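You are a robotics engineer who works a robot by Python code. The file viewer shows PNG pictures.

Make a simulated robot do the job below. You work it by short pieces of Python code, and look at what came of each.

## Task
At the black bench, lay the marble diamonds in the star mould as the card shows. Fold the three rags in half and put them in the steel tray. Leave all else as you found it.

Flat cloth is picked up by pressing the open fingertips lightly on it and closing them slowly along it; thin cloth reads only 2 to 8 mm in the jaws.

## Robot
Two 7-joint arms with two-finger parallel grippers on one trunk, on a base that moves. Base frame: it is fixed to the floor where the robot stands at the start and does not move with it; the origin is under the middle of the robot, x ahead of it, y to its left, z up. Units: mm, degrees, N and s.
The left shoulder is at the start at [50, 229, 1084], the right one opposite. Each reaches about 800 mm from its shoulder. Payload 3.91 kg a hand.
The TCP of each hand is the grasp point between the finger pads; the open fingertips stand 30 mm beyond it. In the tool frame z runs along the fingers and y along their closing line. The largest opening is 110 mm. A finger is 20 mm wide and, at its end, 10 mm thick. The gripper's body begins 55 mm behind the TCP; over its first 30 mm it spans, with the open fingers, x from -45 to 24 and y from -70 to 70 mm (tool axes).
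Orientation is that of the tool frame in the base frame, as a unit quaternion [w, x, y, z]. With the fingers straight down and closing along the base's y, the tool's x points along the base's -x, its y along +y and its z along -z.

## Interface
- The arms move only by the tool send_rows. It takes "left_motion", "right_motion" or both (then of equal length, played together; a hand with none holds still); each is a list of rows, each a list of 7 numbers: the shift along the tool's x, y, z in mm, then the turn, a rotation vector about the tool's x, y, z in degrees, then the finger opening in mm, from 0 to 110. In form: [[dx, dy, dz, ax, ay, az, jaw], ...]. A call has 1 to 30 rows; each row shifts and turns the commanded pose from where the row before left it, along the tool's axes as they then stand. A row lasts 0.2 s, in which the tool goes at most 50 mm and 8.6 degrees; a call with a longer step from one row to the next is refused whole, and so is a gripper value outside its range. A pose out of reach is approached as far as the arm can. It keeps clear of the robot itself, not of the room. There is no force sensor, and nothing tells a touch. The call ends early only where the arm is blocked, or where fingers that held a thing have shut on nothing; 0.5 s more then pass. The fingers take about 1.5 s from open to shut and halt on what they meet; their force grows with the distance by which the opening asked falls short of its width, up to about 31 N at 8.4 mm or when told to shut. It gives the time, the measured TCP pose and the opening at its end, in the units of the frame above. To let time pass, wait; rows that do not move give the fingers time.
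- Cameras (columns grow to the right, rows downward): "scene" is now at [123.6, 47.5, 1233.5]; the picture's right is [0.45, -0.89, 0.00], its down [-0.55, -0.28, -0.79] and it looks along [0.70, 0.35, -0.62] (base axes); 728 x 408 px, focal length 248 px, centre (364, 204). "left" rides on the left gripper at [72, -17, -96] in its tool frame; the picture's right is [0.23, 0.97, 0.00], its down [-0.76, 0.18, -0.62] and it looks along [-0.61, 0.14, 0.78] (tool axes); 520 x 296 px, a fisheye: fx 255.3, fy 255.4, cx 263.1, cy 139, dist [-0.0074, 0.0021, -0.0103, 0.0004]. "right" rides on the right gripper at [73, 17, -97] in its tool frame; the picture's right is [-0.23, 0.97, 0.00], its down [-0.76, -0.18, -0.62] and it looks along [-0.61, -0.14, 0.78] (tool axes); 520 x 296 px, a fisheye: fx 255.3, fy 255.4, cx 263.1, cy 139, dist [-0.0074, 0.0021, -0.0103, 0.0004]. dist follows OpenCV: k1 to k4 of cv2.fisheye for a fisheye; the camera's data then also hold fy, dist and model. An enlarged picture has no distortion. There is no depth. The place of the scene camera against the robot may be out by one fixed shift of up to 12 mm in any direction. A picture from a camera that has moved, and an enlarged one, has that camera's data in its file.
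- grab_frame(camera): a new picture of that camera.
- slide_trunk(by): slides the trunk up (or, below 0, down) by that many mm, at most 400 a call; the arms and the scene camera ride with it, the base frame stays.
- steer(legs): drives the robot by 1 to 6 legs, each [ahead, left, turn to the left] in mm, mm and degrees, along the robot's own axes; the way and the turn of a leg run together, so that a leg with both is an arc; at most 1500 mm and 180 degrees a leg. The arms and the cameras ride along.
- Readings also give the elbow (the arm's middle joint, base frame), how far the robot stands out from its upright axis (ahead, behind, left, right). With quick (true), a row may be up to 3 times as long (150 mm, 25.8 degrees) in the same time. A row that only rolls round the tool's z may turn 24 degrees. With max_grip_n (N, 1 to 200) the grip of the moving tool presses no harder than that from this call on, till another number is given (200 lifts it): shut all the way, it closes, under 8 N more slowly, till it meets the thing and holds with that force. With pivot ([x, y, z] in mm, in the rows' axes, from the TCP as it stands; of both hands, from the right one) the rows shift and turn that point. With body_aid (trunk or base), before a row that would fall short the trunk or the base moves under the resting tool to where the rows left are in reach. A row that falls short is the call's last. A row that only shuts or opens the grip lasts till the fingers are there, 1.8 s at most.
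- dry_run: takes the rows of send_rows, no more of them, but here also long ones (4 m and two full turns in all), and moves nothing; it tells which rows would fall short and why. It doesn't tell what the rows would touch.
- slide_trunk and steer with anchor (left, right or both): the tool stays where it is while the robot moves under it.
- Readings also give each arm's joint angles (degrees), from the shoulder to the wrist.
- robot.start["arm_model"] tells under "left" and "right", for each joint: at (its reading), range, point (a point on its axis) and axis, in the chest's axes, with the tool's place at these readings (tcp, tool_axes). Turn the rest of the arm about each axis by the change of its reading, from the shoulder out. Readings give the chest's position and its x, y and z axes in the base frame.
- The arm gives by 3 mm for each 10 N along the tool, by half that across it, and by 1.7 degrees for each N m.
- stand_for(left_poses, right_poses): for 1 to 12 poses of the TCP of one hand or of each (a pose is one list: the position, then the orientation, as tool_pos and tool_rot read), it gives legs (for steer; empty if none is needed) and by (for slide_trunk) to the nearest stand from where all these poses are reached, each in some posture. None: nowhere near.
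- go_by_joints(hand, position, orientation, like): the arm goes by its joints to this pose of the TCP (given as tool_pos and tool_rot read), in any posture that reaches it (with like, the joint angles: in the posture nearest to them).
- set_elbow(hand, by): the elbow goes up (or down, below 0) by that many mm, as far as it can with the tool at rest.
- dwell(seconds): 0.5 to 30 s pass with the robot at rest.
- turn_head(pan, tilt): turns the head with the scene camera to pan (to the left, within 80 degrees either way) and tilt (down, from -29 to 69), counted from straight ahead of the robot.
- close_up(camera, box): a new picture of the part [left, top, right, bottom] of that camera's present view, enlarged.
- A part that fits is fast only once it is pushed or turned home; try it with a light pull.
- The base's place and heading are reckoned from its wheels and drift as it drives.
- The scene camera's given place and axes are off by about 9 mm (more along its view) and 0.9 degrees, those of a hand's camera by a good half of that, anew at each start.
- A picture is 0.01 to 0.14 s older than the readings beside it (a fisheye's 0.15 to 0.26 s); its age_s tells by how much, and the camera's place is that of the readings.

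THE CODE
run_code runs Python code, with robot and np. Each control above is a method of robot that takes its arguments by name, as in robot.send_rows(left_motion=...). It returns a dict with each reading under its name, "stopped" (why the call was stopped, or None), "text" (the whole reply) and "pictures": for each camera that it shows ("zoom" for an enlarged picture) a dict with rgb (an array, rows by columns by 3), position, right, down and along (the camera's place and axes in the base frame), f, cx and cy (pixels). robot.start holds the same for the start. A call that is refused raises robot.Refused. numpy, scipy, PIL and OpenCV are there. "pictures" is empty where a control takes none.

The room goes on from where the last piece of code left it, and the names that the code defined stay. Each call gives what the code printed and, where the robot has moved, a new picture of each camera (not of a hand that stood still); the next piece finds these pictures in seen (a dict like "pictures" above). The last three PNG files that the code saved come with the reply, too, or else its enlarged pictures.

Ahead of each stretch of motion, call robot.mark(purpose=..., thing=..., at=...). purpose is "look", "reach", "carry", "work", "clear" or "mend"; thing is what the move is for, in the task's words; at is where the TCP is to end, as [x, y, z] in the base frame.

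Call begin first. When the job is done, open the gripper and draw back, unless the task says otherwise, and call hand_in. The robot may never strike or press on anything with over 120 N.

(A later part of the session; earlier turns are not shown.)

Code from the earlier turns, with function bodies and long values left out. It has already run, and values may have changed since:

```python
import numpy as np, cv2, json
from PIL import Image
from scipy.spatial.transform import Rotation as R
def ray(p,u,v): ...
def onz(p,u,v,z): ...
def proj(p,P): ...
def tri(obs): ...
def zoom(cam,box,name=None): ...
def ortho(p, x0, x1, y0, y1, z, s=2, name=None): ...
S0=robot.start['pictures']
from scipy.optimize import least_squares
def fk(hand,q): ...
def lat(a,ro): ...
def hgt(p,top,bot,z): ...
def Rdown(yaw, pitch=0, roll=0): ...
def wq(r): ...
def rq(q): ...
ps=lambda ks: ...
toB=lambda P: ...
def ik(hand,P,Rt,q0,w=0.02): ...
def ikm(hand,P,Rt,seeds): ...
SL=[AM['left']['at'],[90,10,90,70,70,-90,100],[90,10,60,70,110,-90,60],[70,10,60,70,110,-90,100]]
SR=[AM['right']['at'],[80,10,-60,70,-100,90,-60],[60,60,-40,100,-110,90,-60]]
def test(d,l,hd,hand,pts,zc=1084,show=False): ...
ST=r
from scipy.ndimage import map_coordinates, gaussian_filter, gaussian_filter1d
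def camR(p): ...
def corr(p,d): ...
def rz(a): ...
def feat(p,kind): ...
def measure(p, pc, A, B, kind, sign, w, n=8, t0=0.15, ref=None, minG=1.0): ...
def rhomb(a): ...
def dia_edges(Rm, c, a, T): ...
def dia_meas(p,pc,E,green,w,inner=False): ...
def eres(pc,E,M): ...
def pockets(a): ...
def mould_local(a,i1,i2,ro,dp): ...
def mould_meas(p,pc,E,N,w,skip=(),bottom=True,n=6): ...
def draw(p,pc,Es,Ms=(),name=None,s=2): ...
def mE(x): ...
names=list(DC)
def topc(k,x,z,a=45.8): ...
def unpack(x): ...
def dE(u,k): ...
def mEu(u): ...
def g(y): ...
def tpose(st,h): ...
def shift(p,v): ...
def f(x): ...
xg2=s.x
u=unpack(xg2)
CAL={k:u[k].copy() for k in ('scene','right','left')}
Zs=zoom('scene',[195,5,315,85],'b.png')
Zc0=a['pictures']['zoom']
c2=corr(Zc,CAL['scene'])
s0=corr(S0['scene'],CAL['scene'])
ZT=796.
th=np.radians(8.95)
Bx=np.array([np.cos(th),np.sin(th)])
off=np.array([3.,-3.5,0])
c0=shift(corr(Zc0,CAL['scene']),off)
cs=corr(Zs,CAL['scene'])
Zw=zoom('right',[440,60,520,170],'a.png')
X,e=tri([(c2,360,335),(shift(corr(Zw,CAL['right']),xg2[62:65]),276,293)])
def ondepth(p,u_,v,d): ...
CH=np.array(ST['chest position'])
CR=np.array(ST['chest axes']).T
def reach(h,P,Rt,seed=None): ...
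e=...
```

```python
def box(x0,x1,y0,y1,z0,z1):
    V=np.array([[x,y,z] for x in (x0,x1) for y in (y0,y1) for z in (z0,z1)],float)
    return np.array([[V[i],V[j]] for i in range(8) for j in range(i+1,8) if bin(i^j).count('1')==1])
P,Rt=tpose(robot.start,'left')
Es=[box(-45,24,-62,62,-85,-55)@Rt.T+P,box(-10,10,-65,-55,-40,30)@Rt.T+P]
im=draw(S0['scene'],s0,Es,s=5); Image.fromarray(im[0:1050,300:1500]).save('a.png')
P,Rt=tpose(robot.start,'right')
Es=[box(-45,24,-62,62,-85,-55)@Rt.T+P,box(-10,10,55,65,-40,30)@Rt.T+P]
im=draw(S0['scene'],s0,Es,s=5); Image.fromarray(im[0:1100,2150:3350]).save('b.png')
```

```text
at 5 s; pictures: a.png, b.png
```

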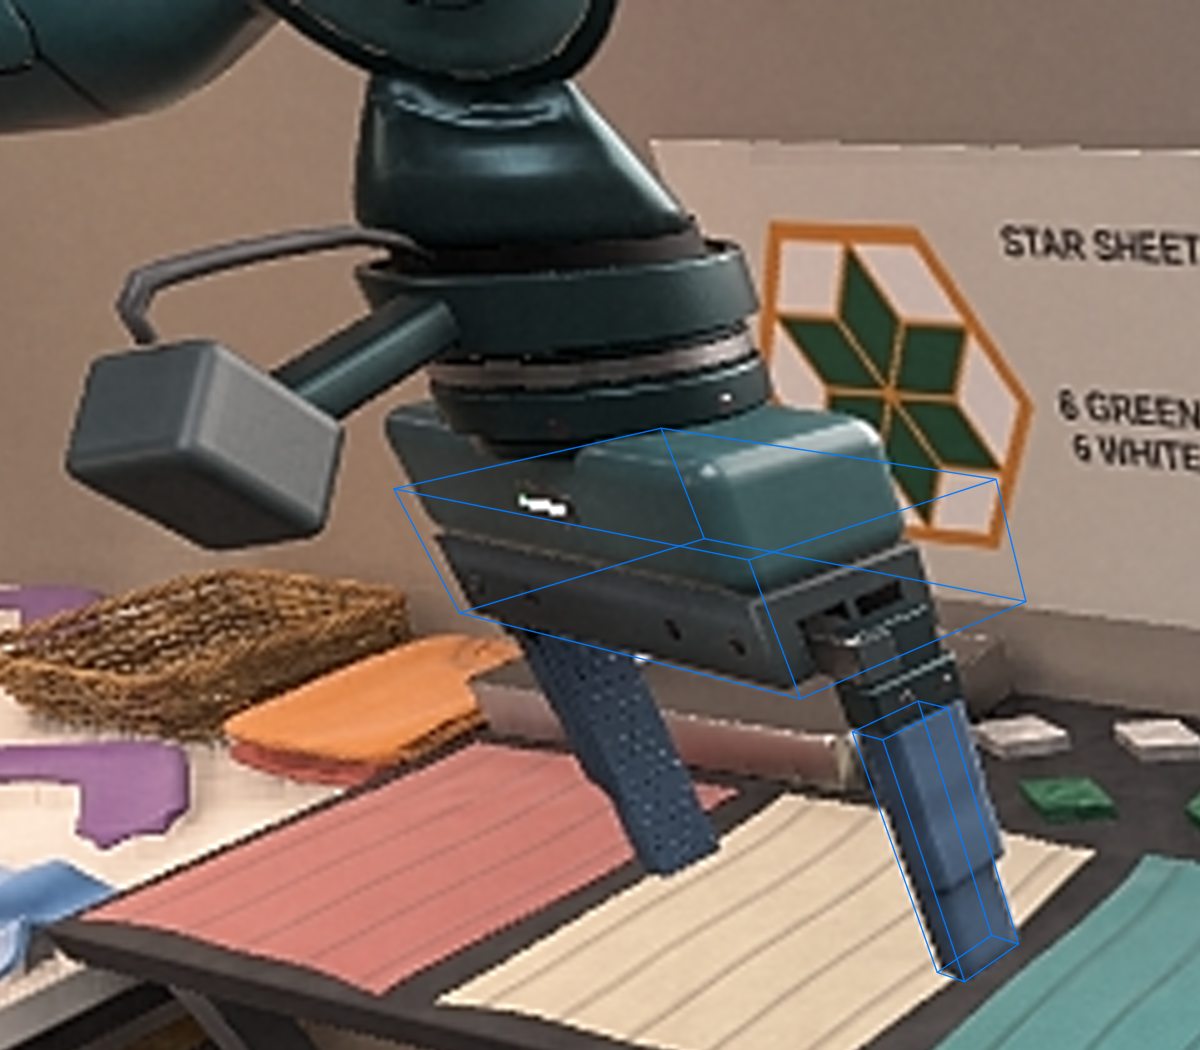

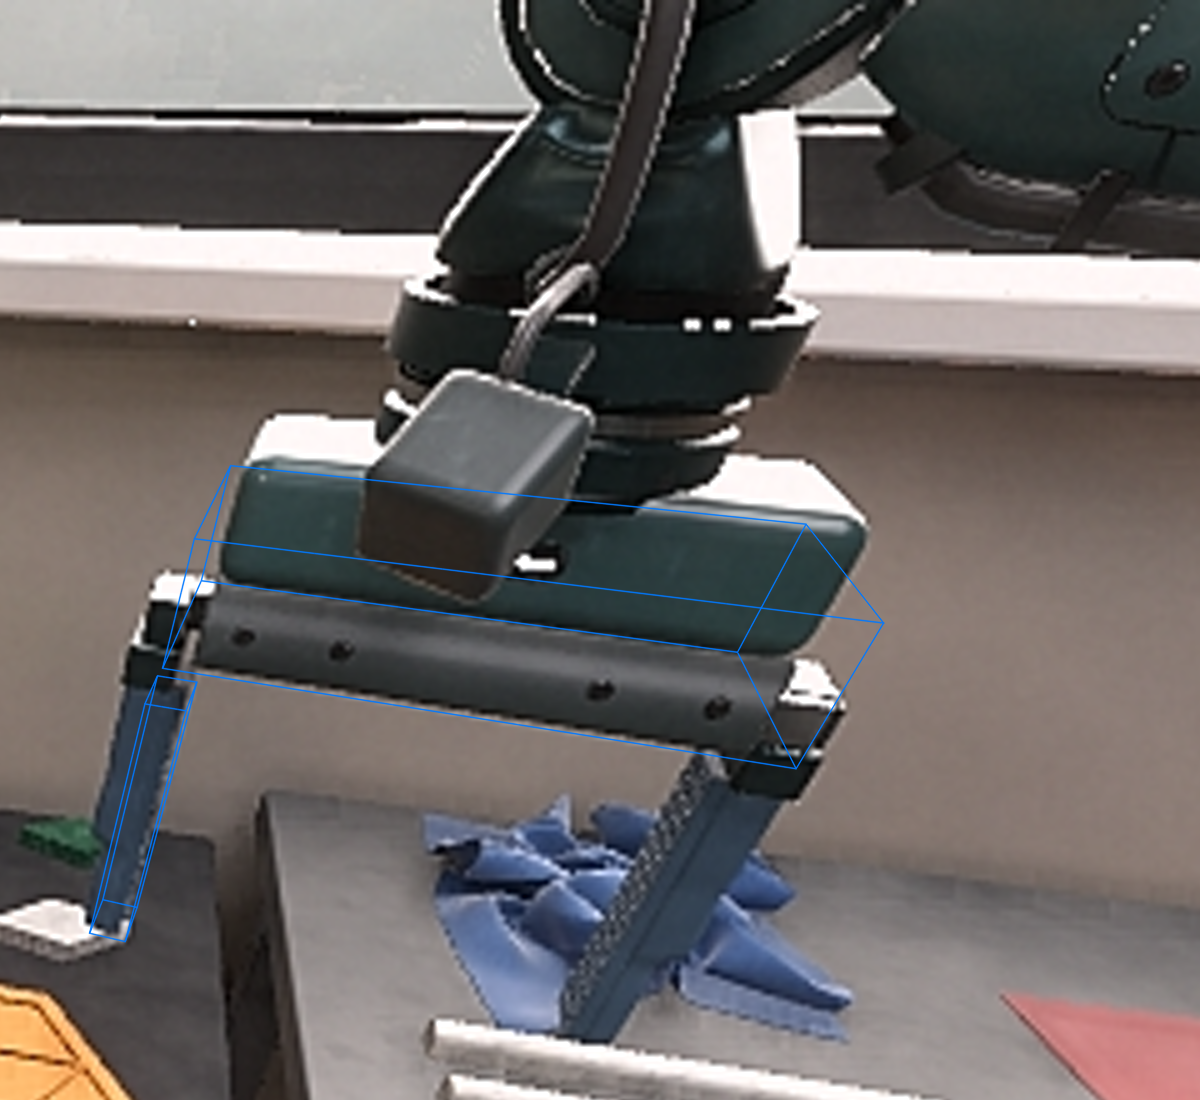

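```python
PK=pockets(u['ma']); PN=['G%d'%i for i in range(6)]+['W%d'%i for i in range(6)]
PC=[rz(u['m'][2])@c+[u['m'][0],u['m'][1],0] for c,_ in PK]; PA=[a_+u['m'][2] for _,a_ in PK]
for j in range(12):
    ql=reach('left',[*PC[j][:2],836],Rdown(0).as_matrix(),[90,10,-95,90,90,-85,95]); qr=reach('right',[*PC[j][:2],836],Rdown(0).as_matrix(),[95,30,-100,110,-90,83,-110])
    print(PN[j],PC[j][:2],round(PA[j]%180,1),'L',ql[0].round(),round(ql[1]),'R',qr[0].round(),round(qr[1]))
for k,yw,pt in [('g1',12.9,8),('g1',12.9,10),('g1',12.9,12),('w2',12.6,10),('w1',-36,0),('w1',-96,0),('g2',25,0),('g2',-35,0)]:
    q,e,mg=reach('right',[*u['d'][k][:2],803]+Rdown(yw,pt).apply([0,0,-30]),Rdown(yw,pt).as_matrix(),[85,0,-90,40,-90,85,-140]); print(k,yw,pt,q.round(),round(e),round(mg))
def nb(j,c):
    i=j%6
    if j<6: return {1:[(i+1)%6,6+(i-1)%6],-1:[(i-1)%6,6+i],0:[x for x in range(6) if x!=i]+[6+i,6+(i-1)%6]}[c]
    return {1:[i],-1:[(i+1)%6],0:[i,(i+1)%6,6+(i+1)%6,6+(i-1)%6]}[c]
OPT={'g1':('R',[(0,12.9,1)]),'w2':('R',[(0,12.6,1)]),'w1':('R',[(1,-36.2,0),(-1,-96.2,0)]),'g2':('R',[(1,25,0),(-1,-35,0)]),
'w3':('L',[(-1,58.5,1)]),'w5':('L',[(-1,63.9,1),(1,-56.1,1)]),'w4':('L',[(1,-57.1,0),(-1,62.9,0)]),'w6':('L',[(1,-43.9,0)]),'g6':('L',[(1,-56.4,0),(-1,63.6,0)]),
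'g5':('L',[(1,65.6,0),(-1,5.6,0)]),'g4':('L',[(1,34.8,0),(-1,-25.2,0)]),'g3':('L',[(1,39.2,0),(-1,-20.8,0)])}
beam={(frozenset(),frozenset(),0):(0,[])}
for step in range(12):
    nx={}
    for (fp,ud,ly),(cost,path) in beam.items():
        if step==4: ly=0
        for k,(h,ops) in OPT.items():
            if k in ud or (h=='R')!=(step<4): continue
            for c,yw,mc in ops:
                for j in (range(6) if k[0]=='g' else range(6,12)):
                    if j in fp or (h=='L' and j in (10,)): continue
                    d=sum(n in fp for n in nb(j,c))
                    if d and mc: continue
                    py=round(((PA[j]+(30*c if c else 90))+100)%180-100,1)
                    cs_=cost+(100 if d else 0)+0.3*(abs(yw-ly)+abs(py-yw))+(15 if py<-70 else 0)+(25 if h=='L' and j in(9,11) else 0)
                    key=(fp|{j},ud|{k},py)
                    if key not in nx or nx[key][0]>cs_: nx[key]=(cs_,path+[(k,c,yw,PN[j],py,d)])
    beam=dict(sorted(nx.items(),key=lambda t:t[1][0])[:40000])
for key,(c_,p_) in list(beam.items())[:3]:
    print(c_); [print('  ',x) for x in p_]
```

```text
G0 [647.27 151.54] 8.9 L [ 87.  -1. -97.  79.  88. -83.  80.] 0 R [  92.   29. -102.  104.  -91.   78. -105.] 0
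G1 [618.95 186.68] 68.9 L [ 89.   6. -99.  92.  88. -81.  86.] 0 R [  92.   24. -103.  106.  -91.   78.  -98.] 0
G2 [574.35 179.73] 128.9 L [  90.    5. -100.  100.   88.  -80.   94.] 0 R [  93.   26. -104.  116.  -93.   77.  -90.] 0
G3 [558.07 137.63] 8.9 L [ 88.  -2. -99.  95.  88. -81.  97.] 0 R [  92.   35. -104.  124.  -96.   79.  -91.] 0
G4 [586.39 102.48] 68.9 L [ 87.  -9. -97.  82.  87. -83.  91.] 0 R [  91.   42. -102.  121.  -96.   80. -100.] 0
G5 [630.99 109.44] 128.9 L [ 86.  -8. -96.  74.  88. -84.  82.] 0 R [  91.   38. -102.  111.  -93.   79. -107.] 0
W0 [663.54 193.63] 128.9 L [ 88.   6. -98.  83.  89. -82.  77.] 0 R [  92.   21. -102.   95.  -90.   78. -105.] 0
W1 [590.63 221.83] 8.9 L [  90.   13. -100.  104.   88.  -80.   90.] 0 R [  93.   18. -104.  108.  -91.   77.  -90.] 0
W2 [529.75 172.77] 68.9 L [  90.    3. -101.  107.   87.  -80.  103.] 0 R [  93.   28. -105.  126.  -96.   77.  -82.] 0
W3 [541.8   95.53] 128.9 L [ 87. -10. -98.  89.  87. -83.  99.] 0 R [  90.   45. -103.  130.  -98.   80.  -94.] 0
W4 [614.71  67.34] 8.9 L [ 84. -16. -95.  67.  86. -85.  83.] 0 R [  90.   47. -101.  116.  -95.   80. -110.] 0
W5 [675.59 116.39] 68.9 L [ 85.  -9. -94.  63.  87. -85.  73.] 0 R [  91.   33. -101.   99.  -91.   79. -114.] 0
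g1 12.9 8 [  84.    5.  -92.   30.  -92.   76. -167.] 0 5
g1 12.9 10 [  85.    8.  -93.   36.  -93.   74. -163.] 0 9
g1 12.9 12 [  85.   10.  -94.   41.  -94.   72. -161.] 0 11
w2 12.6 10 [  85.   -4.  -94.   34.  -95.   75. -153.] 0 19
w1 -36 0 [ 89.  23. -99.  70. -88.  80. -96.] 0 35
w1 -96 0 [ 89.  23. -99.  70. -88.  80. -36.] 0 35
g2 25 0 [  88.    9.  -99.   64.  -88.   81. -150.] 0 22
g2 -35 0 [ 88.   9. -99.  64. -87.  81. -90.] 0 32
540.8199999999998
   ('g1', 0, 12.9, 'G1', np.float64(-21.1), 0)
   ('w2', 0, 12.6, 'W3', np.float64(38.9), 0)
   ('g2', 1, 25, 'G5', np.float64(-21.1), 0)
   ('w1', 1, -36.2, 'W4', np.float64(38.9), 0)
   ('g4', 1, 34.8, 'G3', np.float64(38.9), 0)
   ('w3', -1, 58.5, 'W1', np.float64(-21.1), 0)
   ('w5', 1, -56.1, 'W2', np.float64(-81.1), 0)
   ('g6', 1, -56.4, 'G2', np.float64(-21.1), 2)
   ('w6', 1, -43.9, 'W0', np.float64(-21.1), 0)
   ('g5', -1, 5.6, 'G4', np.float64(38.9), 2)
   ('w4', -1, 62.9, 'W5', np.float64(38.9), 0)
   ('g3', 1, 39.2, 'G0', np.float64(38.9), 2)
542.8
   ('g1', 0, 12.9, 'G1', np.float64(-21.1), 0)
   ('w2', 0, 12.6, 'W3', np.float64(38.9), 0)
   ('g2', 1, 25, 'G5', np.float64(-21.1), 0)
   ('w1', 1, -36.2, 'W4', np.float64(38.9), 0)
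   ('g4', 1, 34.8, 'G3', np.float64(38.9), 0)
   ('w3', -1, 58.5, 'W5', np.float64(38.9), 0)
   ('g5', -1, 5.6, 'G4', np.float64(38.9), 2)
   ('w4', -1, 62.9, 'W1', np.float64(-21.1), 0)
   ('w6', 1, -43.9, 'W0', np.float64(-21.1), 0)
   ('g3', -1, -20.8, 'G0', np.float64(-21.1), 2)
   ('w5', 1, -56.1, 'W2', np.float64(-81.1), 0)
   ('g6', 1, -56.4, 'G2', np.float64(-21.1), 2)
560.5
   ('w2', 0, 12.6, 'W3', np.float64(38.9), 0)
   ('g1', 0, 12.9, 'G5', np.float64(38.9), 0)
   ('g2', 1, 25, 'G3', np.float64(38.9), 0)
   ('w1', 1, -36.2, 'W4', np.float64(38.9), 0)
   ('g5', -1, 5.6, 'G1', np.float64(38.9), 0)
   ('g6', -1, 63.6, 'G4', np.float64(38.9), 2)
   ('w3', -1, 58.5, 'W5', np.float64(38.9), 0)
   ('w4', -1, 62.9, 'W1', np.float64(-21.1), 0)
   ('w5', 1, -56.1, 'W2', np.float64(-81.1), 0)
   ('w6', 1, -43.9, 'W0', np.float64(-21.1), 0)
   ('g3', -1, -20.8, 'G0', np.float64(-21.1), 2)
   ('g4', -1, -25.2, 'G2', np.float64(-81.1), 2)
at 5 s; pictures: none, as the robot has not moved
```

```python
from scipy.spatial.transform import Slerp
CMD={h:[*tpose(ST,h),110.] for h in ('left','right')}
def dense(h,wps,rnd=40):
    pts=[CMD[h]]+[[np.array(w[0],float),w[1].as_matrix() if isinstance(w[1],R) else w[1],float(w[2])] for w in wps]
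    seg=[max(np.linalg.norm(b[0]-a[0]),np.degrees(R.from_matrix(b[1]@a[1].T).magnitude())*5.5,1e-3) for a,b in zip(pts,pts[1:])]
    S=np.r_[0,np.cumsum(seg)]; Pp=np.array([p[0] for p in pts]); sl=Slerp(S,R.from_matrix(np.array([p[1] for p in pts]))); J=[p[2] for p in pts]
    lin=lambda s:np.array([np.interp(s,S,Pp[:,i]) for i in range(3)])
    def at(s):
        s=min(max(s,0),S[-1]); P=lin(s)
        for i in range(1,len(pts)-1):
            r_=min(rnd,seg[i-1]/2,seg[i]/2)
            if abs(s-S[i])<r_:
                t=(s-S[i]+r_)/(2*r_); P=(1-t)**2*lin(S[i]-r_)+2*t*(1-t)*Pp[i]+t*t*lin(S[i]+r_)
        return P,sl(s).as_matrix(),float(np.interp(s,S,J))
    return at,S[-1]
def prof(n):
    v=np.minimum(1,np.minimum((np.arange(n)+1)/2.5,(n-np.arange(n))/3.5)); return np.cumsum(v)/v.sum()
def plan(moves,v=42,rnd=40,n=None):
    D={h:dense(h,w,rnd) for h,w in moves.items()}; L=max(d[1] for d in D.values())
    if n is None:
        n=1
        while np.max(np.diff(np.r_[0,prof(n)]))*L>v: n+=1
    rows={};end={}
    for h,(at,Lh) in D.items():
        P,Rm,_=CMD[h]; rr=[]
        for s in prof(n)*Lh:
            P2,R2,j=at(s); rr.append([*map(float,Rm.T@(P2-P)),*map(float,np.degrees(R.from_matrix(Rm.T@R2).as_rotvec())),round(j,2)]); P,Rm=P2,R2
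        rows[h+'_motion']=rr; end[h]=[P,Rm,j]
    return rows,end
def report(r,hs):
    for h in hs:
        P,Rm=tpose(r,h); print(h,'at',P,'err',P-CMD[h][0],'rot err',np.degrees(R.from_matrix(Rm@CMD[h][1].T).as_rotvec()),'w',r[h+'_width'],'q',np.round(r[h+'_joint angles']),'chest',r['chest position'])
    if r['stopped']: print('STOPPED',r['stopped'],r['text'])
def go(v=42,rnd=40,n=None,dry=False,opts={},**moves):
    global ST
    rows,end=plan(moves,v,rnd,n); N=len(next(iter(rows.values())))
    if dry: print(N,robot.dry_run(**{k:x[:30] for k,x in rows.items()})['text']); return
    for i in range(0,N,30):
        ST=robot.send_rows(**{k:x[i:i+30] for k,x in rows.items()},**opts)
        if ST['stopped']: break
    for h in end: CMD[h]=end[h]
    report(ST,moves)
    if ST['stopped']:
        for h in end: CMD[h]=[*tpose(ST,h),end[h][2]]
    return ST
def tcp_for(tip,Rr): return np.array(tip,float)+Rr.apply([0,0,-30])
Rg=Rdown(12.9,10); g1=u['d']['g1']
P1=tcp_for([g1[0]-45*Bx[0],g1[1]-45*Bx[1],ZT+75],Rg)
go(right=[(P1,Rg,96)],dry=True)
robot.mark(purpose='reach',thing='green marble diamond',at=[float(x) for x in tcp_for([*g1[:2],ZT+6.5],Rg)])
r=go(right=[(P1,Rg,96)])
```

```text
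9 every row is in reach
right at [835.9 113.2 900.1] err [ 0.05  0.12 -0.44] rot err [-0.08  0.06 -0.23] w 96.7 q [  94.   20.  -97.   62.  -89.   78. -150.] chest [218.0, 235.7, 1083.6]
at 8 s; pictures: scene, right
```

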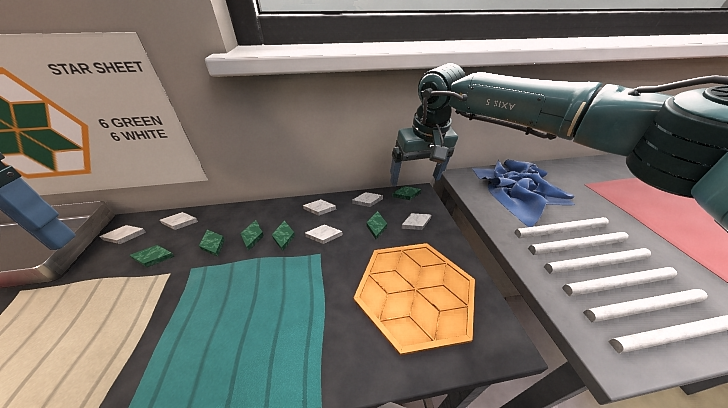

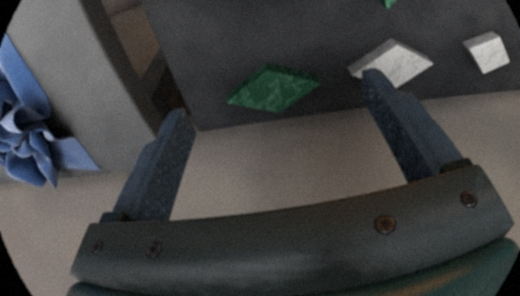

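```python
A_=u['a']; T_=u['T']; MA=u['ma']; HM=7.05
def autozoom(cam,P,margin=12,minw=87):
    base=robot.grab_frame(camera=cam)['pictures'][cam]
    uv=proj(corr(base,CAL[cam]),np.asarray(P).reshape(-1,3)); H,W=base['rgb'].shape[:2]
    lo=uv.min(0)-margin; hi=uv.max(0)+margin; c=(lo+hi)/2; hw=np.maximum((hi-lo)/2,[minw/2,minw/2*(1 if cam!='scene' else .56)])
    lo=np.maximum(c-hw,0); hi=np.minimum(c+hw,[W,H])
    return zoom(cam,[lo[0],lo[1],hi[0],hi[1]])
def hand_boxes(w):
    Bs=[box(-24,24,-62,62,-100,-54)]
    for s in (1,-1):
        Bs+= [box(-11,11,s*(w/2-0.5),s*(w/2+11.5),0,30.8),box(-11,11,s*(w/2-0.5),s*(w/2+17),-45,10),box(-14,14,s*(w/2-0.5),s*(w/2+18),-60,-38)]
    return Bs
def setmask(p,pc,st,hands,extra=(),dil=5):
    m=np.ones(p['rgb'].shape[:2],np.uint8); hulls=[e.reshape(-1,3) for e in extra]
    for h in hands:
        P,Rt=tpose(st,h); hulls+=[b.reshape(-1,3)@Rt.T+P for b in hand_boxes(st[h+'_width'])]
    for V in hulls:
        V=V[(V-pc['position'])@pc['along']>5]
        if len(V)>2: cv2.fillConvexPoly(m,cv2.convexHull(np.clip(proj(pc,V),-1e4,1e4).astype(np.float32)).astype(np.int32),0)
    p['_mask']=cv2.erode(m,np.ones((2*dil+1,2*dil+1),np.uint8))>0
def fit_dia(p,pc,x0,green,free=(0,1,2,3),ws=(14,7,4,3),name=None):
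    # x: top centre xyz, yaw, tilt about x, y
    x=np.array(list(x0)+[0]*(6-len(x0)),float); free=list(free)
    Ef=lambda x:dia_edges(R.from_rotvec(np.radians([x[4],x[5],0])).as_matrix()@rz(x[3]),x[:3],A_,T_)
    for w in ws:
        M=dia_meas(p,pc,Ef(x),green,w,inner=(not green and w<=4))
        def f(y): xx=x.copy(); xx[free]=y; return np.r_[eres(pc,Ef(xx),M),(y-x[free])*0.01]
        s=least_squares(f,x[free],loss='cauchy' if w<=4 else 'soft_l1',f_scale=0.7); x[free]=s.x
    if name: draw(p,pc,[Ef(x)],[M],name)
    return x,M,np.median(abs(s.fun))
def dguess(k): return np.r_[u['d'][k][:2],ZT+T_,u['d'][k][2]]
def Eg(x): return dia_edges(rz(x[3]),x[:3],A_,T_)
LOG=[]
for k,nm in (('g1','a.png'),('w2','b.png')):
    p=autozoom('right',Eg(dguess(k))); pc=corr(p,CAL['right']); setmask(p,pc,ST,['right'])
    x,M,e=fit_dia(p,pc,dguess(k),k[0]=='g',name=nm); print(k,x,x[:4]-dguess(k),len(M),e); LOG.append(('right',ST,p,k,M,x))
P,Rt=tpose(ST,'right')
ps=autozoom('scene',np.vstack([P+Rt@[0,0,-240],P+Rt@[0,70,0],P+Rt@[0,-70,0],dguess('g1')[:3]]))
draw(ps,corr(ps,CAL['scene']),[b@Rt.T+P for b in hand_boxes(96)],name='c.png')
```

```text
g1 [885.3  125.36 806.08 -77.13   0.     0.  ] [-0.08  4.12 -1.99  0.  ] 24 0.11001067000055723
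w2 [859.69 228.88 810.61 -77.19   0.     0.  ] [1.03 2.82 2.54 0.24] 14 0.045165141705333804
at 8 s; pictures: a.png, b.png, c.png
```

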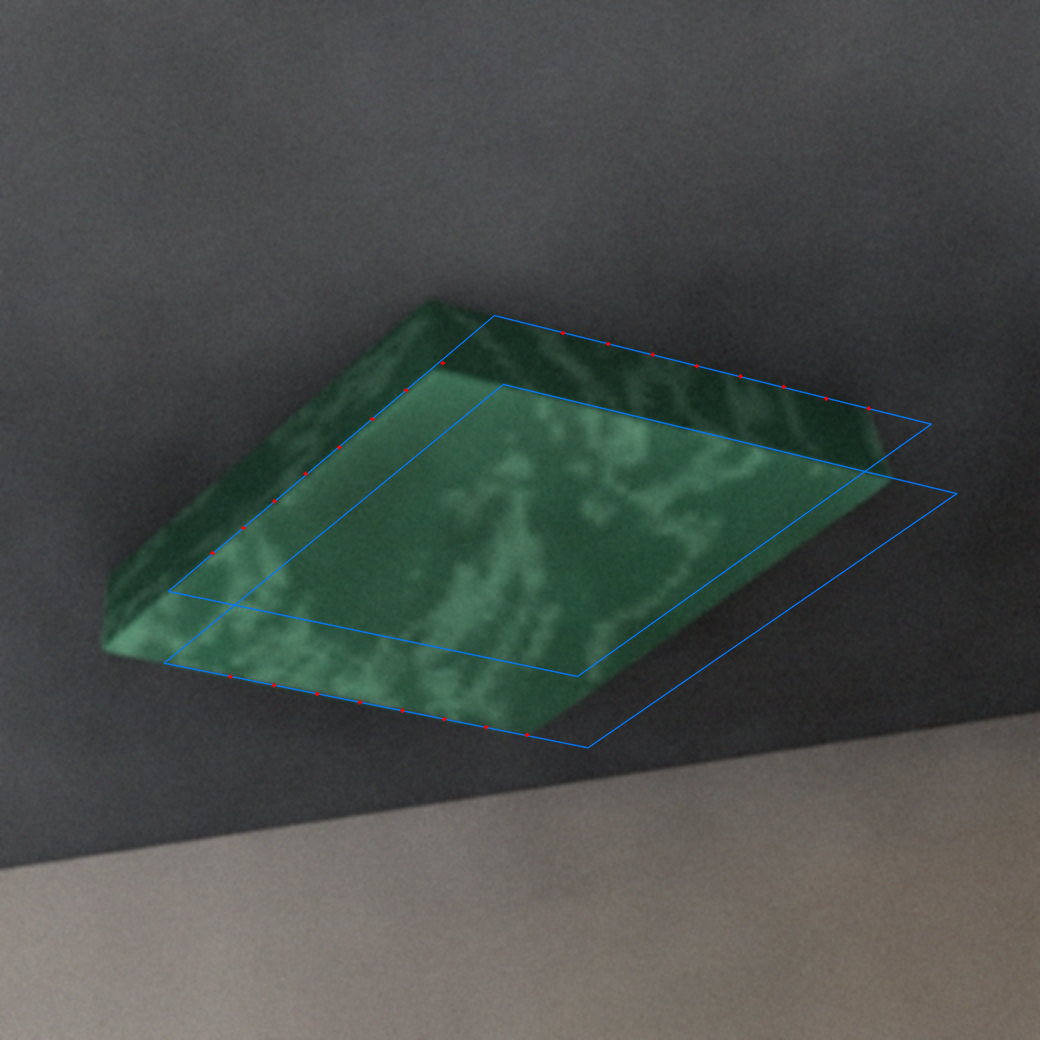

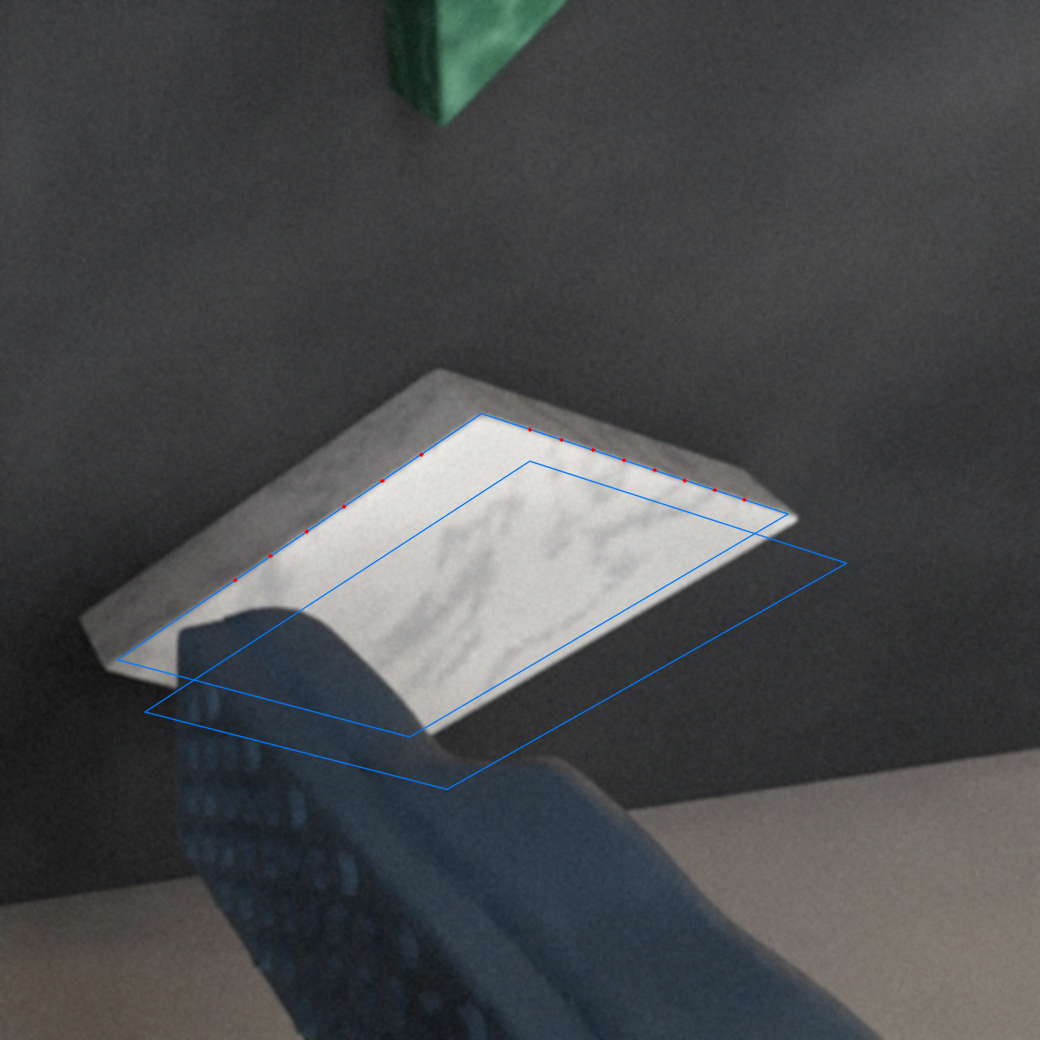

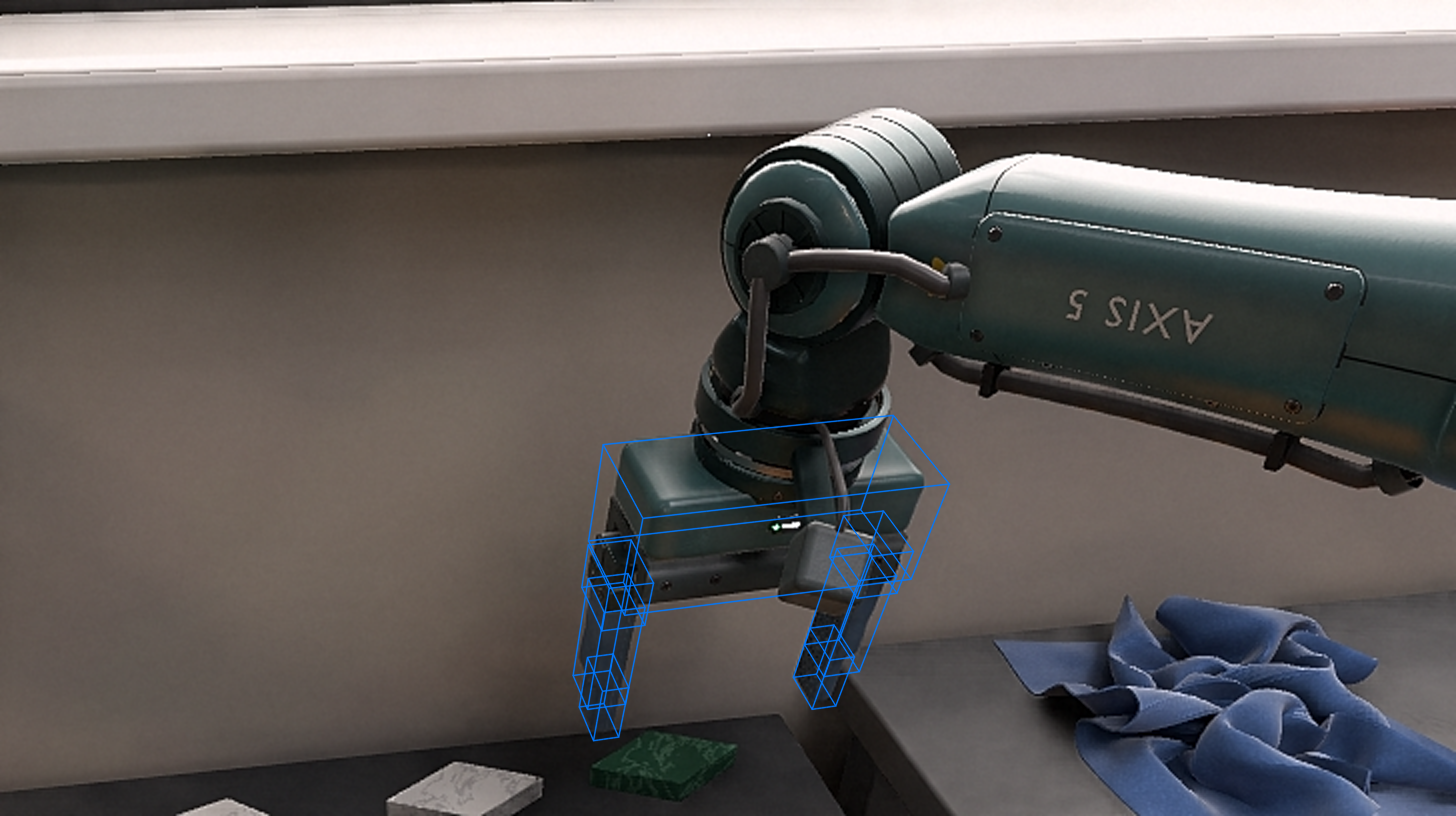

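```python
def dia_samples(pc,E,green,n=10):
    up=E[0,0]-E[4,0]; out=[]
    for i in range(4):
        mid=E[i].mean(0); nin=np.cross(up,E[i,1]-E[i,0]); nin/=np.linalg.norm(nin)
        v=pc['position']-mid; fv=-(v@nin)/np.linalg.norm(v)
        ks=[(i+4 if fv>0 else i,'G' if green else 'L')]+([(i,'L')] if fv>0.12 else [])
        for k,kind in ks:
            P=E[k,0]+np.linspace(.08,.92,n)[:,None]*(E[k,1]-E[k,0]); out.append((P,E[k,1]-E[k,0],nin,kind,1))
    return out
def coarse(p,pc,samples,rad=7,step=0.35,cap=3.,dirs=None):
    g=np.arange(-rad,rad+.01,step); DX,DY=np.meshgrid(g,g,indexing='ij'); Dv=np.stack([DX.ravel(),DY.ravel(),0*DX.ravel()],1); sc=np.zeros(len(Dv))
    for P,t,nin,kind,sg in samples:
        if '_g'+kind not in p:
            F=feat(p,kind); p['_g'+kind]=(gaussian_filter(F,1.5,order=(0,1)),gaussian_filter(F,1.5,order=(1,0)))
        gx,gy=p['_g'+kind]; uv=proj(pc,P); tg=proj(pc,P+0.01*t)-uv; tg/=np.linalg.norm(tg,axis=1,keepdims=True); nr=np.stack([-tg[:,1],tg[:,0]],1)
        nr*=np.sign(((proj(pc,P+nin*.1)-uv)*nr).sum(1))[:,None]*sg
        U=proj(pc,P[None]+Dv[:,None]); c=[U[...,1]-.5,U[...,0]-.5]
        val=map_coordinates(gx,c,order=1)*nr[:,0]+map_coordinates(gy,c,order=1)*nr[:,1]
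        if '_mask' in p: val=val*map_coordinates(p['_mask'].astype(np.uint8),c,order=0)
        sc+=np.tanh(val/cap).sum(1)
    return Dv[np.argmax(sc)],sc.max()
def fit_dia(p,pc,x0,green,free=(0,1,2,3),ws=(6,4,3),name=None,rad=7,prior=None):
    x=np.array(list(x0)+[0]*(6-len(x0)),float); free=list(free); xs=x.copy()
    Ef=lambda x:dia_edges(R.from_rotvec(np.radians([x[4],x[5],0])).as_matrix()@rz(x[3]),x[:3],A_,T_)
    if rad:
        best=None
        for dz in (-4,0,4) if 2 in free else (0,):
            xx=x.copy(); d=xx[:3]-pc['position']; xx[:3]+=d*dz/d[2]
            dv,sc=coarse(p,pc,dia_samples(pc,Ef(xx),green),rad); xx[:3]+=dv
            if best is None or sc>best[0]: best=(sc,xx)
        x=best[1]
    for w in ws:
        M=dia_meas(p,pc,Ef(x),green,w,inner=True)
        def f(y): xx=x.copy(); xx[free]=y; return np.r_[eres(pc,Ef(xx),M),(y-xs[free])*(0.01 if prior is None else np.array(prior))]
        s=least_squares(f,x[free],loss='cauchy' if w<=4 else 'soft_l1',f_scale=0.7); x[free]=s.x
    if name: draw(p,pc,[Ef(x)],[M],name)
    return x,M,np.median(abs(s.fun))
L0=LOG; LOG=[]
for (h,st,p,k,_,_),nm in zip(L0,('a.png','b.png')):
    pc=corr(p,CAL['right']); x,M,e=fit_dia(p,pc,dguess(k),k[0]=='g',name=nm); print(k,x,x[:4]-dguess(k),len(M),e); LOG.append(('right',ST,p,k,M,x))
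```

```text
g1 [883.27 118.79 806.11 -77.18   0.     0.  ] [-2.11 -2.45 -1.96 -0.06] 48 0.1312587201777287
w2 [855.78 223.45 806.72 -77.22   0.     0.  ] [-2.88 -2.61 -1.35  0.21] 35 0.1703933867398485
at 8 s; pictures: a.png, b.png
```

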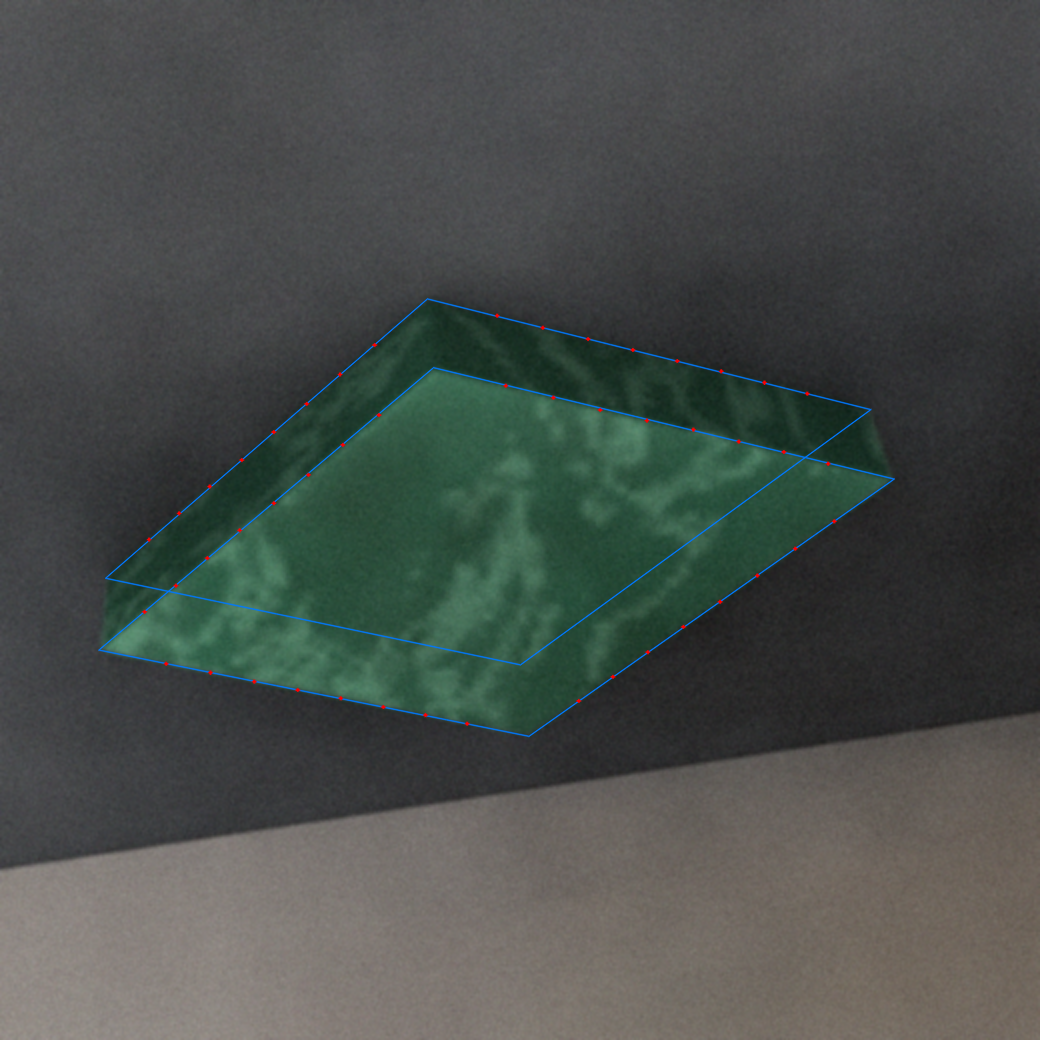

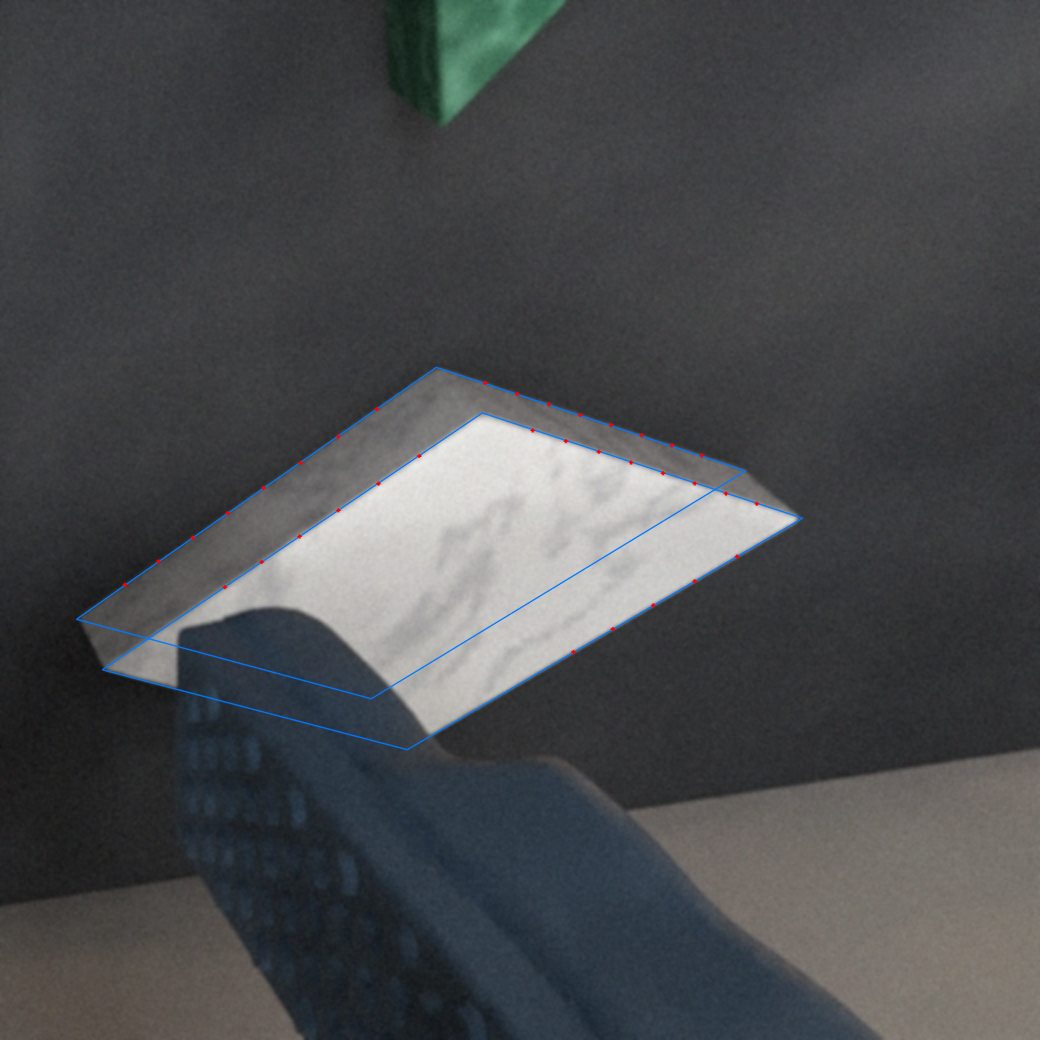

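```python
x=LOG[0][5]; Rg=Rdown(x[3]+90,10)
Pg=tcp_for([x[0],x[1],806.3-5.5],Rg)
r=go(right=[(Pg+[-8*Bx[0],-8*Bx[1],20],Rg,96),(Pg,Rg,96)],v=25)
def look_dia(h,k,x0,name='a.png',**kw):
    p=autozoom(h,Eg(x0),margin=22); pc=corr(p,CAL[h]); setmask(p,pc,ST,[h])
    x,M,e=fit_dia(p,pc,x0,k[0]=='g',**kw); LOG.append((h,ST,p,k,M,x))
    P,Rt=tpose(ST,h); w=ST[h+'_width']/2+0.97
    F=np.array([[[9.7,s*w,30],[-9.7,s*w,30]] for s in(1,-1)]+[[[9.7,s*w,30],[9.7,s*w,20]] for s in(1,-1)])@Rt.T+P
    E=dia_edges(R.from_rotvec(np.radians([x[4],x[5],0])).as_matrix()@rz(x[3]),x[:3],A_,T_)
    if name: draw(p,pc,[E,F],[M],name,s=1.5)
    print(k,x,len(M),round(e,2),'top centre from fingertips (tool)',Rt.T@(x[:3]-P)-[0,0,30])
    return x
x=look_dia('right','g1',x[:4],rad=4)
```

```text
right at [876.5 116.9 839.3] err [-1.69 -0.73  8.96] rot err [0.88 0.4  0.4 ] w 96.3 q [  86.    9.  -96.   38.  -89.   73. -164.] chest [216.4, 235.5, 1083.9]
g1 [883.27 118.79 806.11 -77.18   0.     0.  ] 0 0.0 top centre from fingertips (tool) [-1.27 -0.25  3.9 ]
at 9 s; pictures: scene, right, a.png
```

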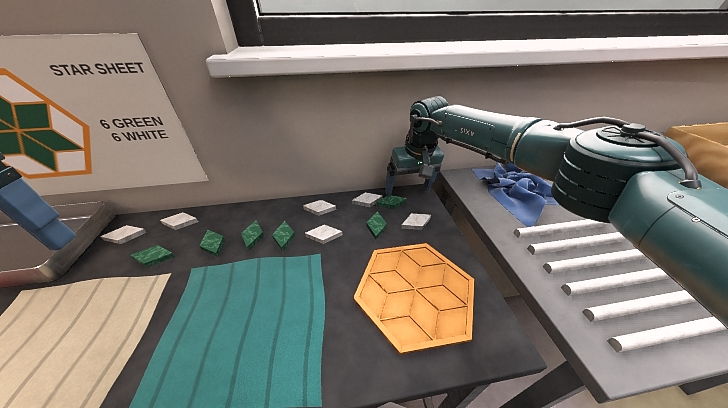

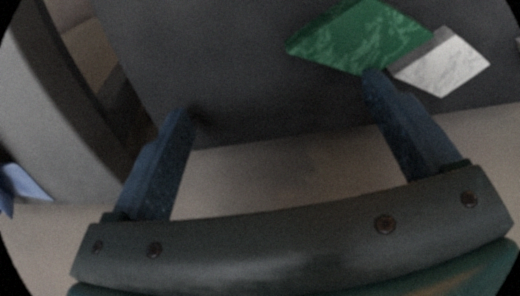

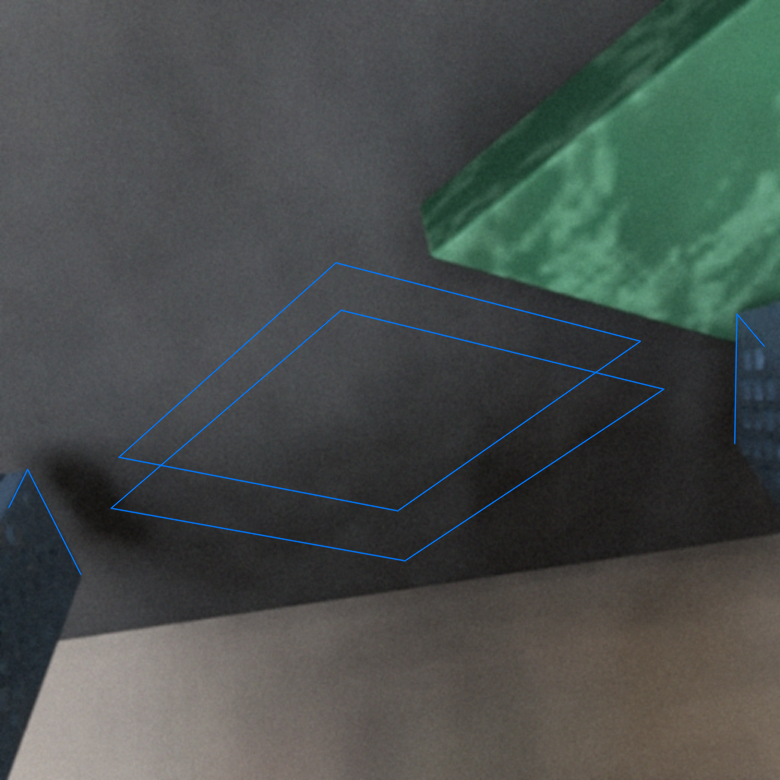

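```python
print(ST['text'])
ps=zoom('scene',[345,150,465,218],'a.png')
pr=zoom('right',[270,0,500,130],'b.png')
ps2=zoom('scene',[340,60,520,220],'c.png')
```

```text
t: 9.1
left_tool_pos: [531.4, 609.4, 1041.1]
left_tool_rot: [-0.003, -0.003, 1.0, -0.003]
left_width: 110.0
left_joint angles: [6.4, 110.1, 11.8, 120.4, 117.2, -95.2, 32.7]
left_elbow: [273.0, 754.8, 1195.9]
right_tool_pos: [876.5, 116.9, 839.3]
right_tool_rot: [0.084, -0.114, 0.99, 0.018]
right_width: 96.3
right_joint angles: [86.3, 9.1, -96.3, 38.1, -88.6, 73.2, -163.5]
right_elbow: [576.9, -21.1, 1061.9]
right joints allow a turn about the tool's z of: [330.0, -10.0]
trunk travel left (down, up): [-304.0, 199.0]
robot x, y, heading: [221.7, 233.1, 0.3]
stands out: [700.0, 300.0, 590.0, 320.0]
chest position: [216.4, 235.5, 1083.9]
chest axes: [[1.0, 0.0043, 0.0019], [-0.0043, 1.0, 0.0], [-0.0019, 0.0, 1.0]]
head pan, tilt: [0.0, 40.1]
at 9 s; pictures: a.png, b.png, c.png
```

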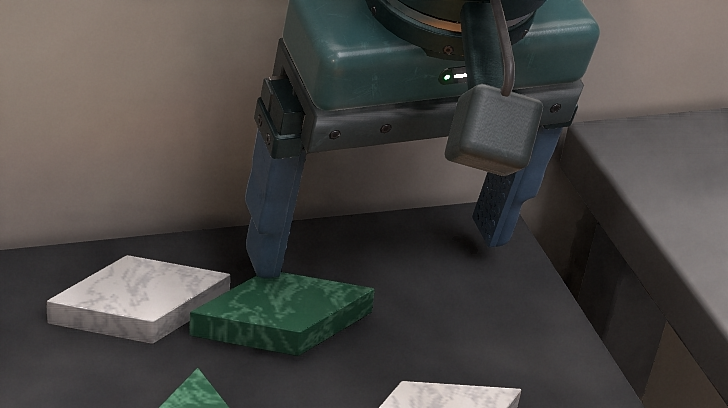

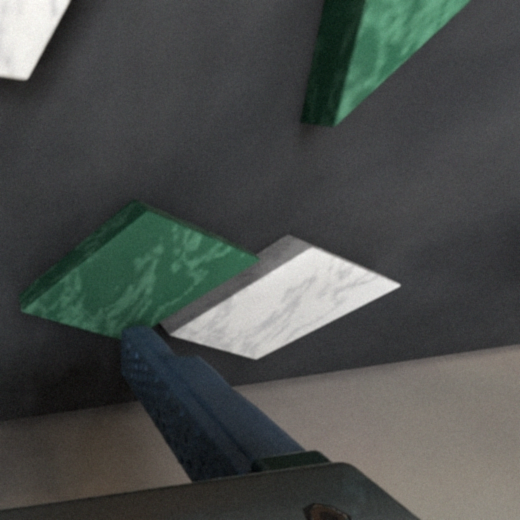

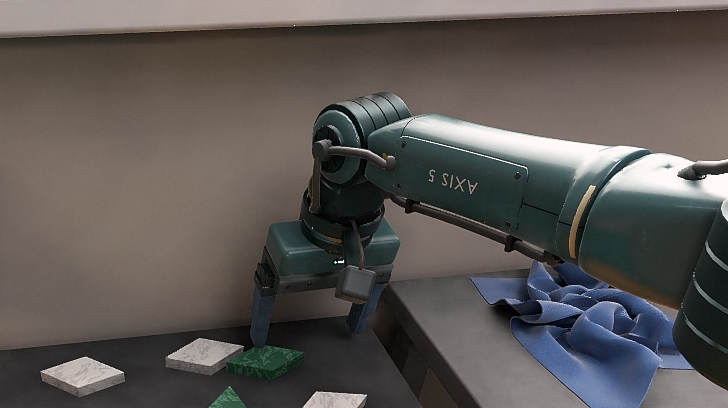

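```python
psc=corr(ps,CAL['scene']); W=np.array([onz(psc,*q,808) for q in [(190,310),(268,272),(374,289),(297,331)]]); d=W[0]-W[2]
x0=np.r_[W.mean(0),np.degrees(np.arctan2(d[1],d[0]))-180]; print(x0)
setmask(ps,psc,ST,['right']); xs,M,e=fit_dia(ps,psc,x0,True,free=(0,1,3),name='b.png'); print(xs,e,toB(xs))
x=look_dia('right','g1',xs[:4]+[-2,-2.5,-1.5,0])
P,Rt=tpose(ST,'right'); w=96.3/2
for c_ in ([9.7,w+1,30],[9.7,w+8,30],[0,w+1,30],[9.7,-w-1,30]): print(c_,P+Rt@c_)
print(Eg(x)[:4,0])
xw=look_dia('right','w2',LOG[1][5][:4],name='c.png')
```

```text
[848.6  166.   808.   -80.42]
[848.83 165.08 808.   -78.91   0.     0.  ] 0.7207262204110294 [393.91 130.39]
g1 [844.41 164.56 807.37 -79.14   0.     0.  ] 38 0.47 top centre from fingertips (tool) [25.64 53.2  -1.13]
[9.7, 49.15, 30] [860.82 164.23 808.9 ]
[9.7, 56.15, 30] [859.22 171.04 809.02]
[0, 49.15, 30] [870.13 166.38 810.55]
[9.7, -49.15, 30] [883.29  68.54 807.28]
[[852.15 124.21 807.37]
 [867.7  169.03 807.37]
 [836.66 204.91 807.37]
 [821.11 160.09 807.37]]
w2 [854.25 224.17 809.84 -77.76   0.     0.  ] 29 0.1 top centre from fingertips (tool) [  2.5  109.02   1.29]
at 9 s; pictures: b.png, a.png, c.png
```

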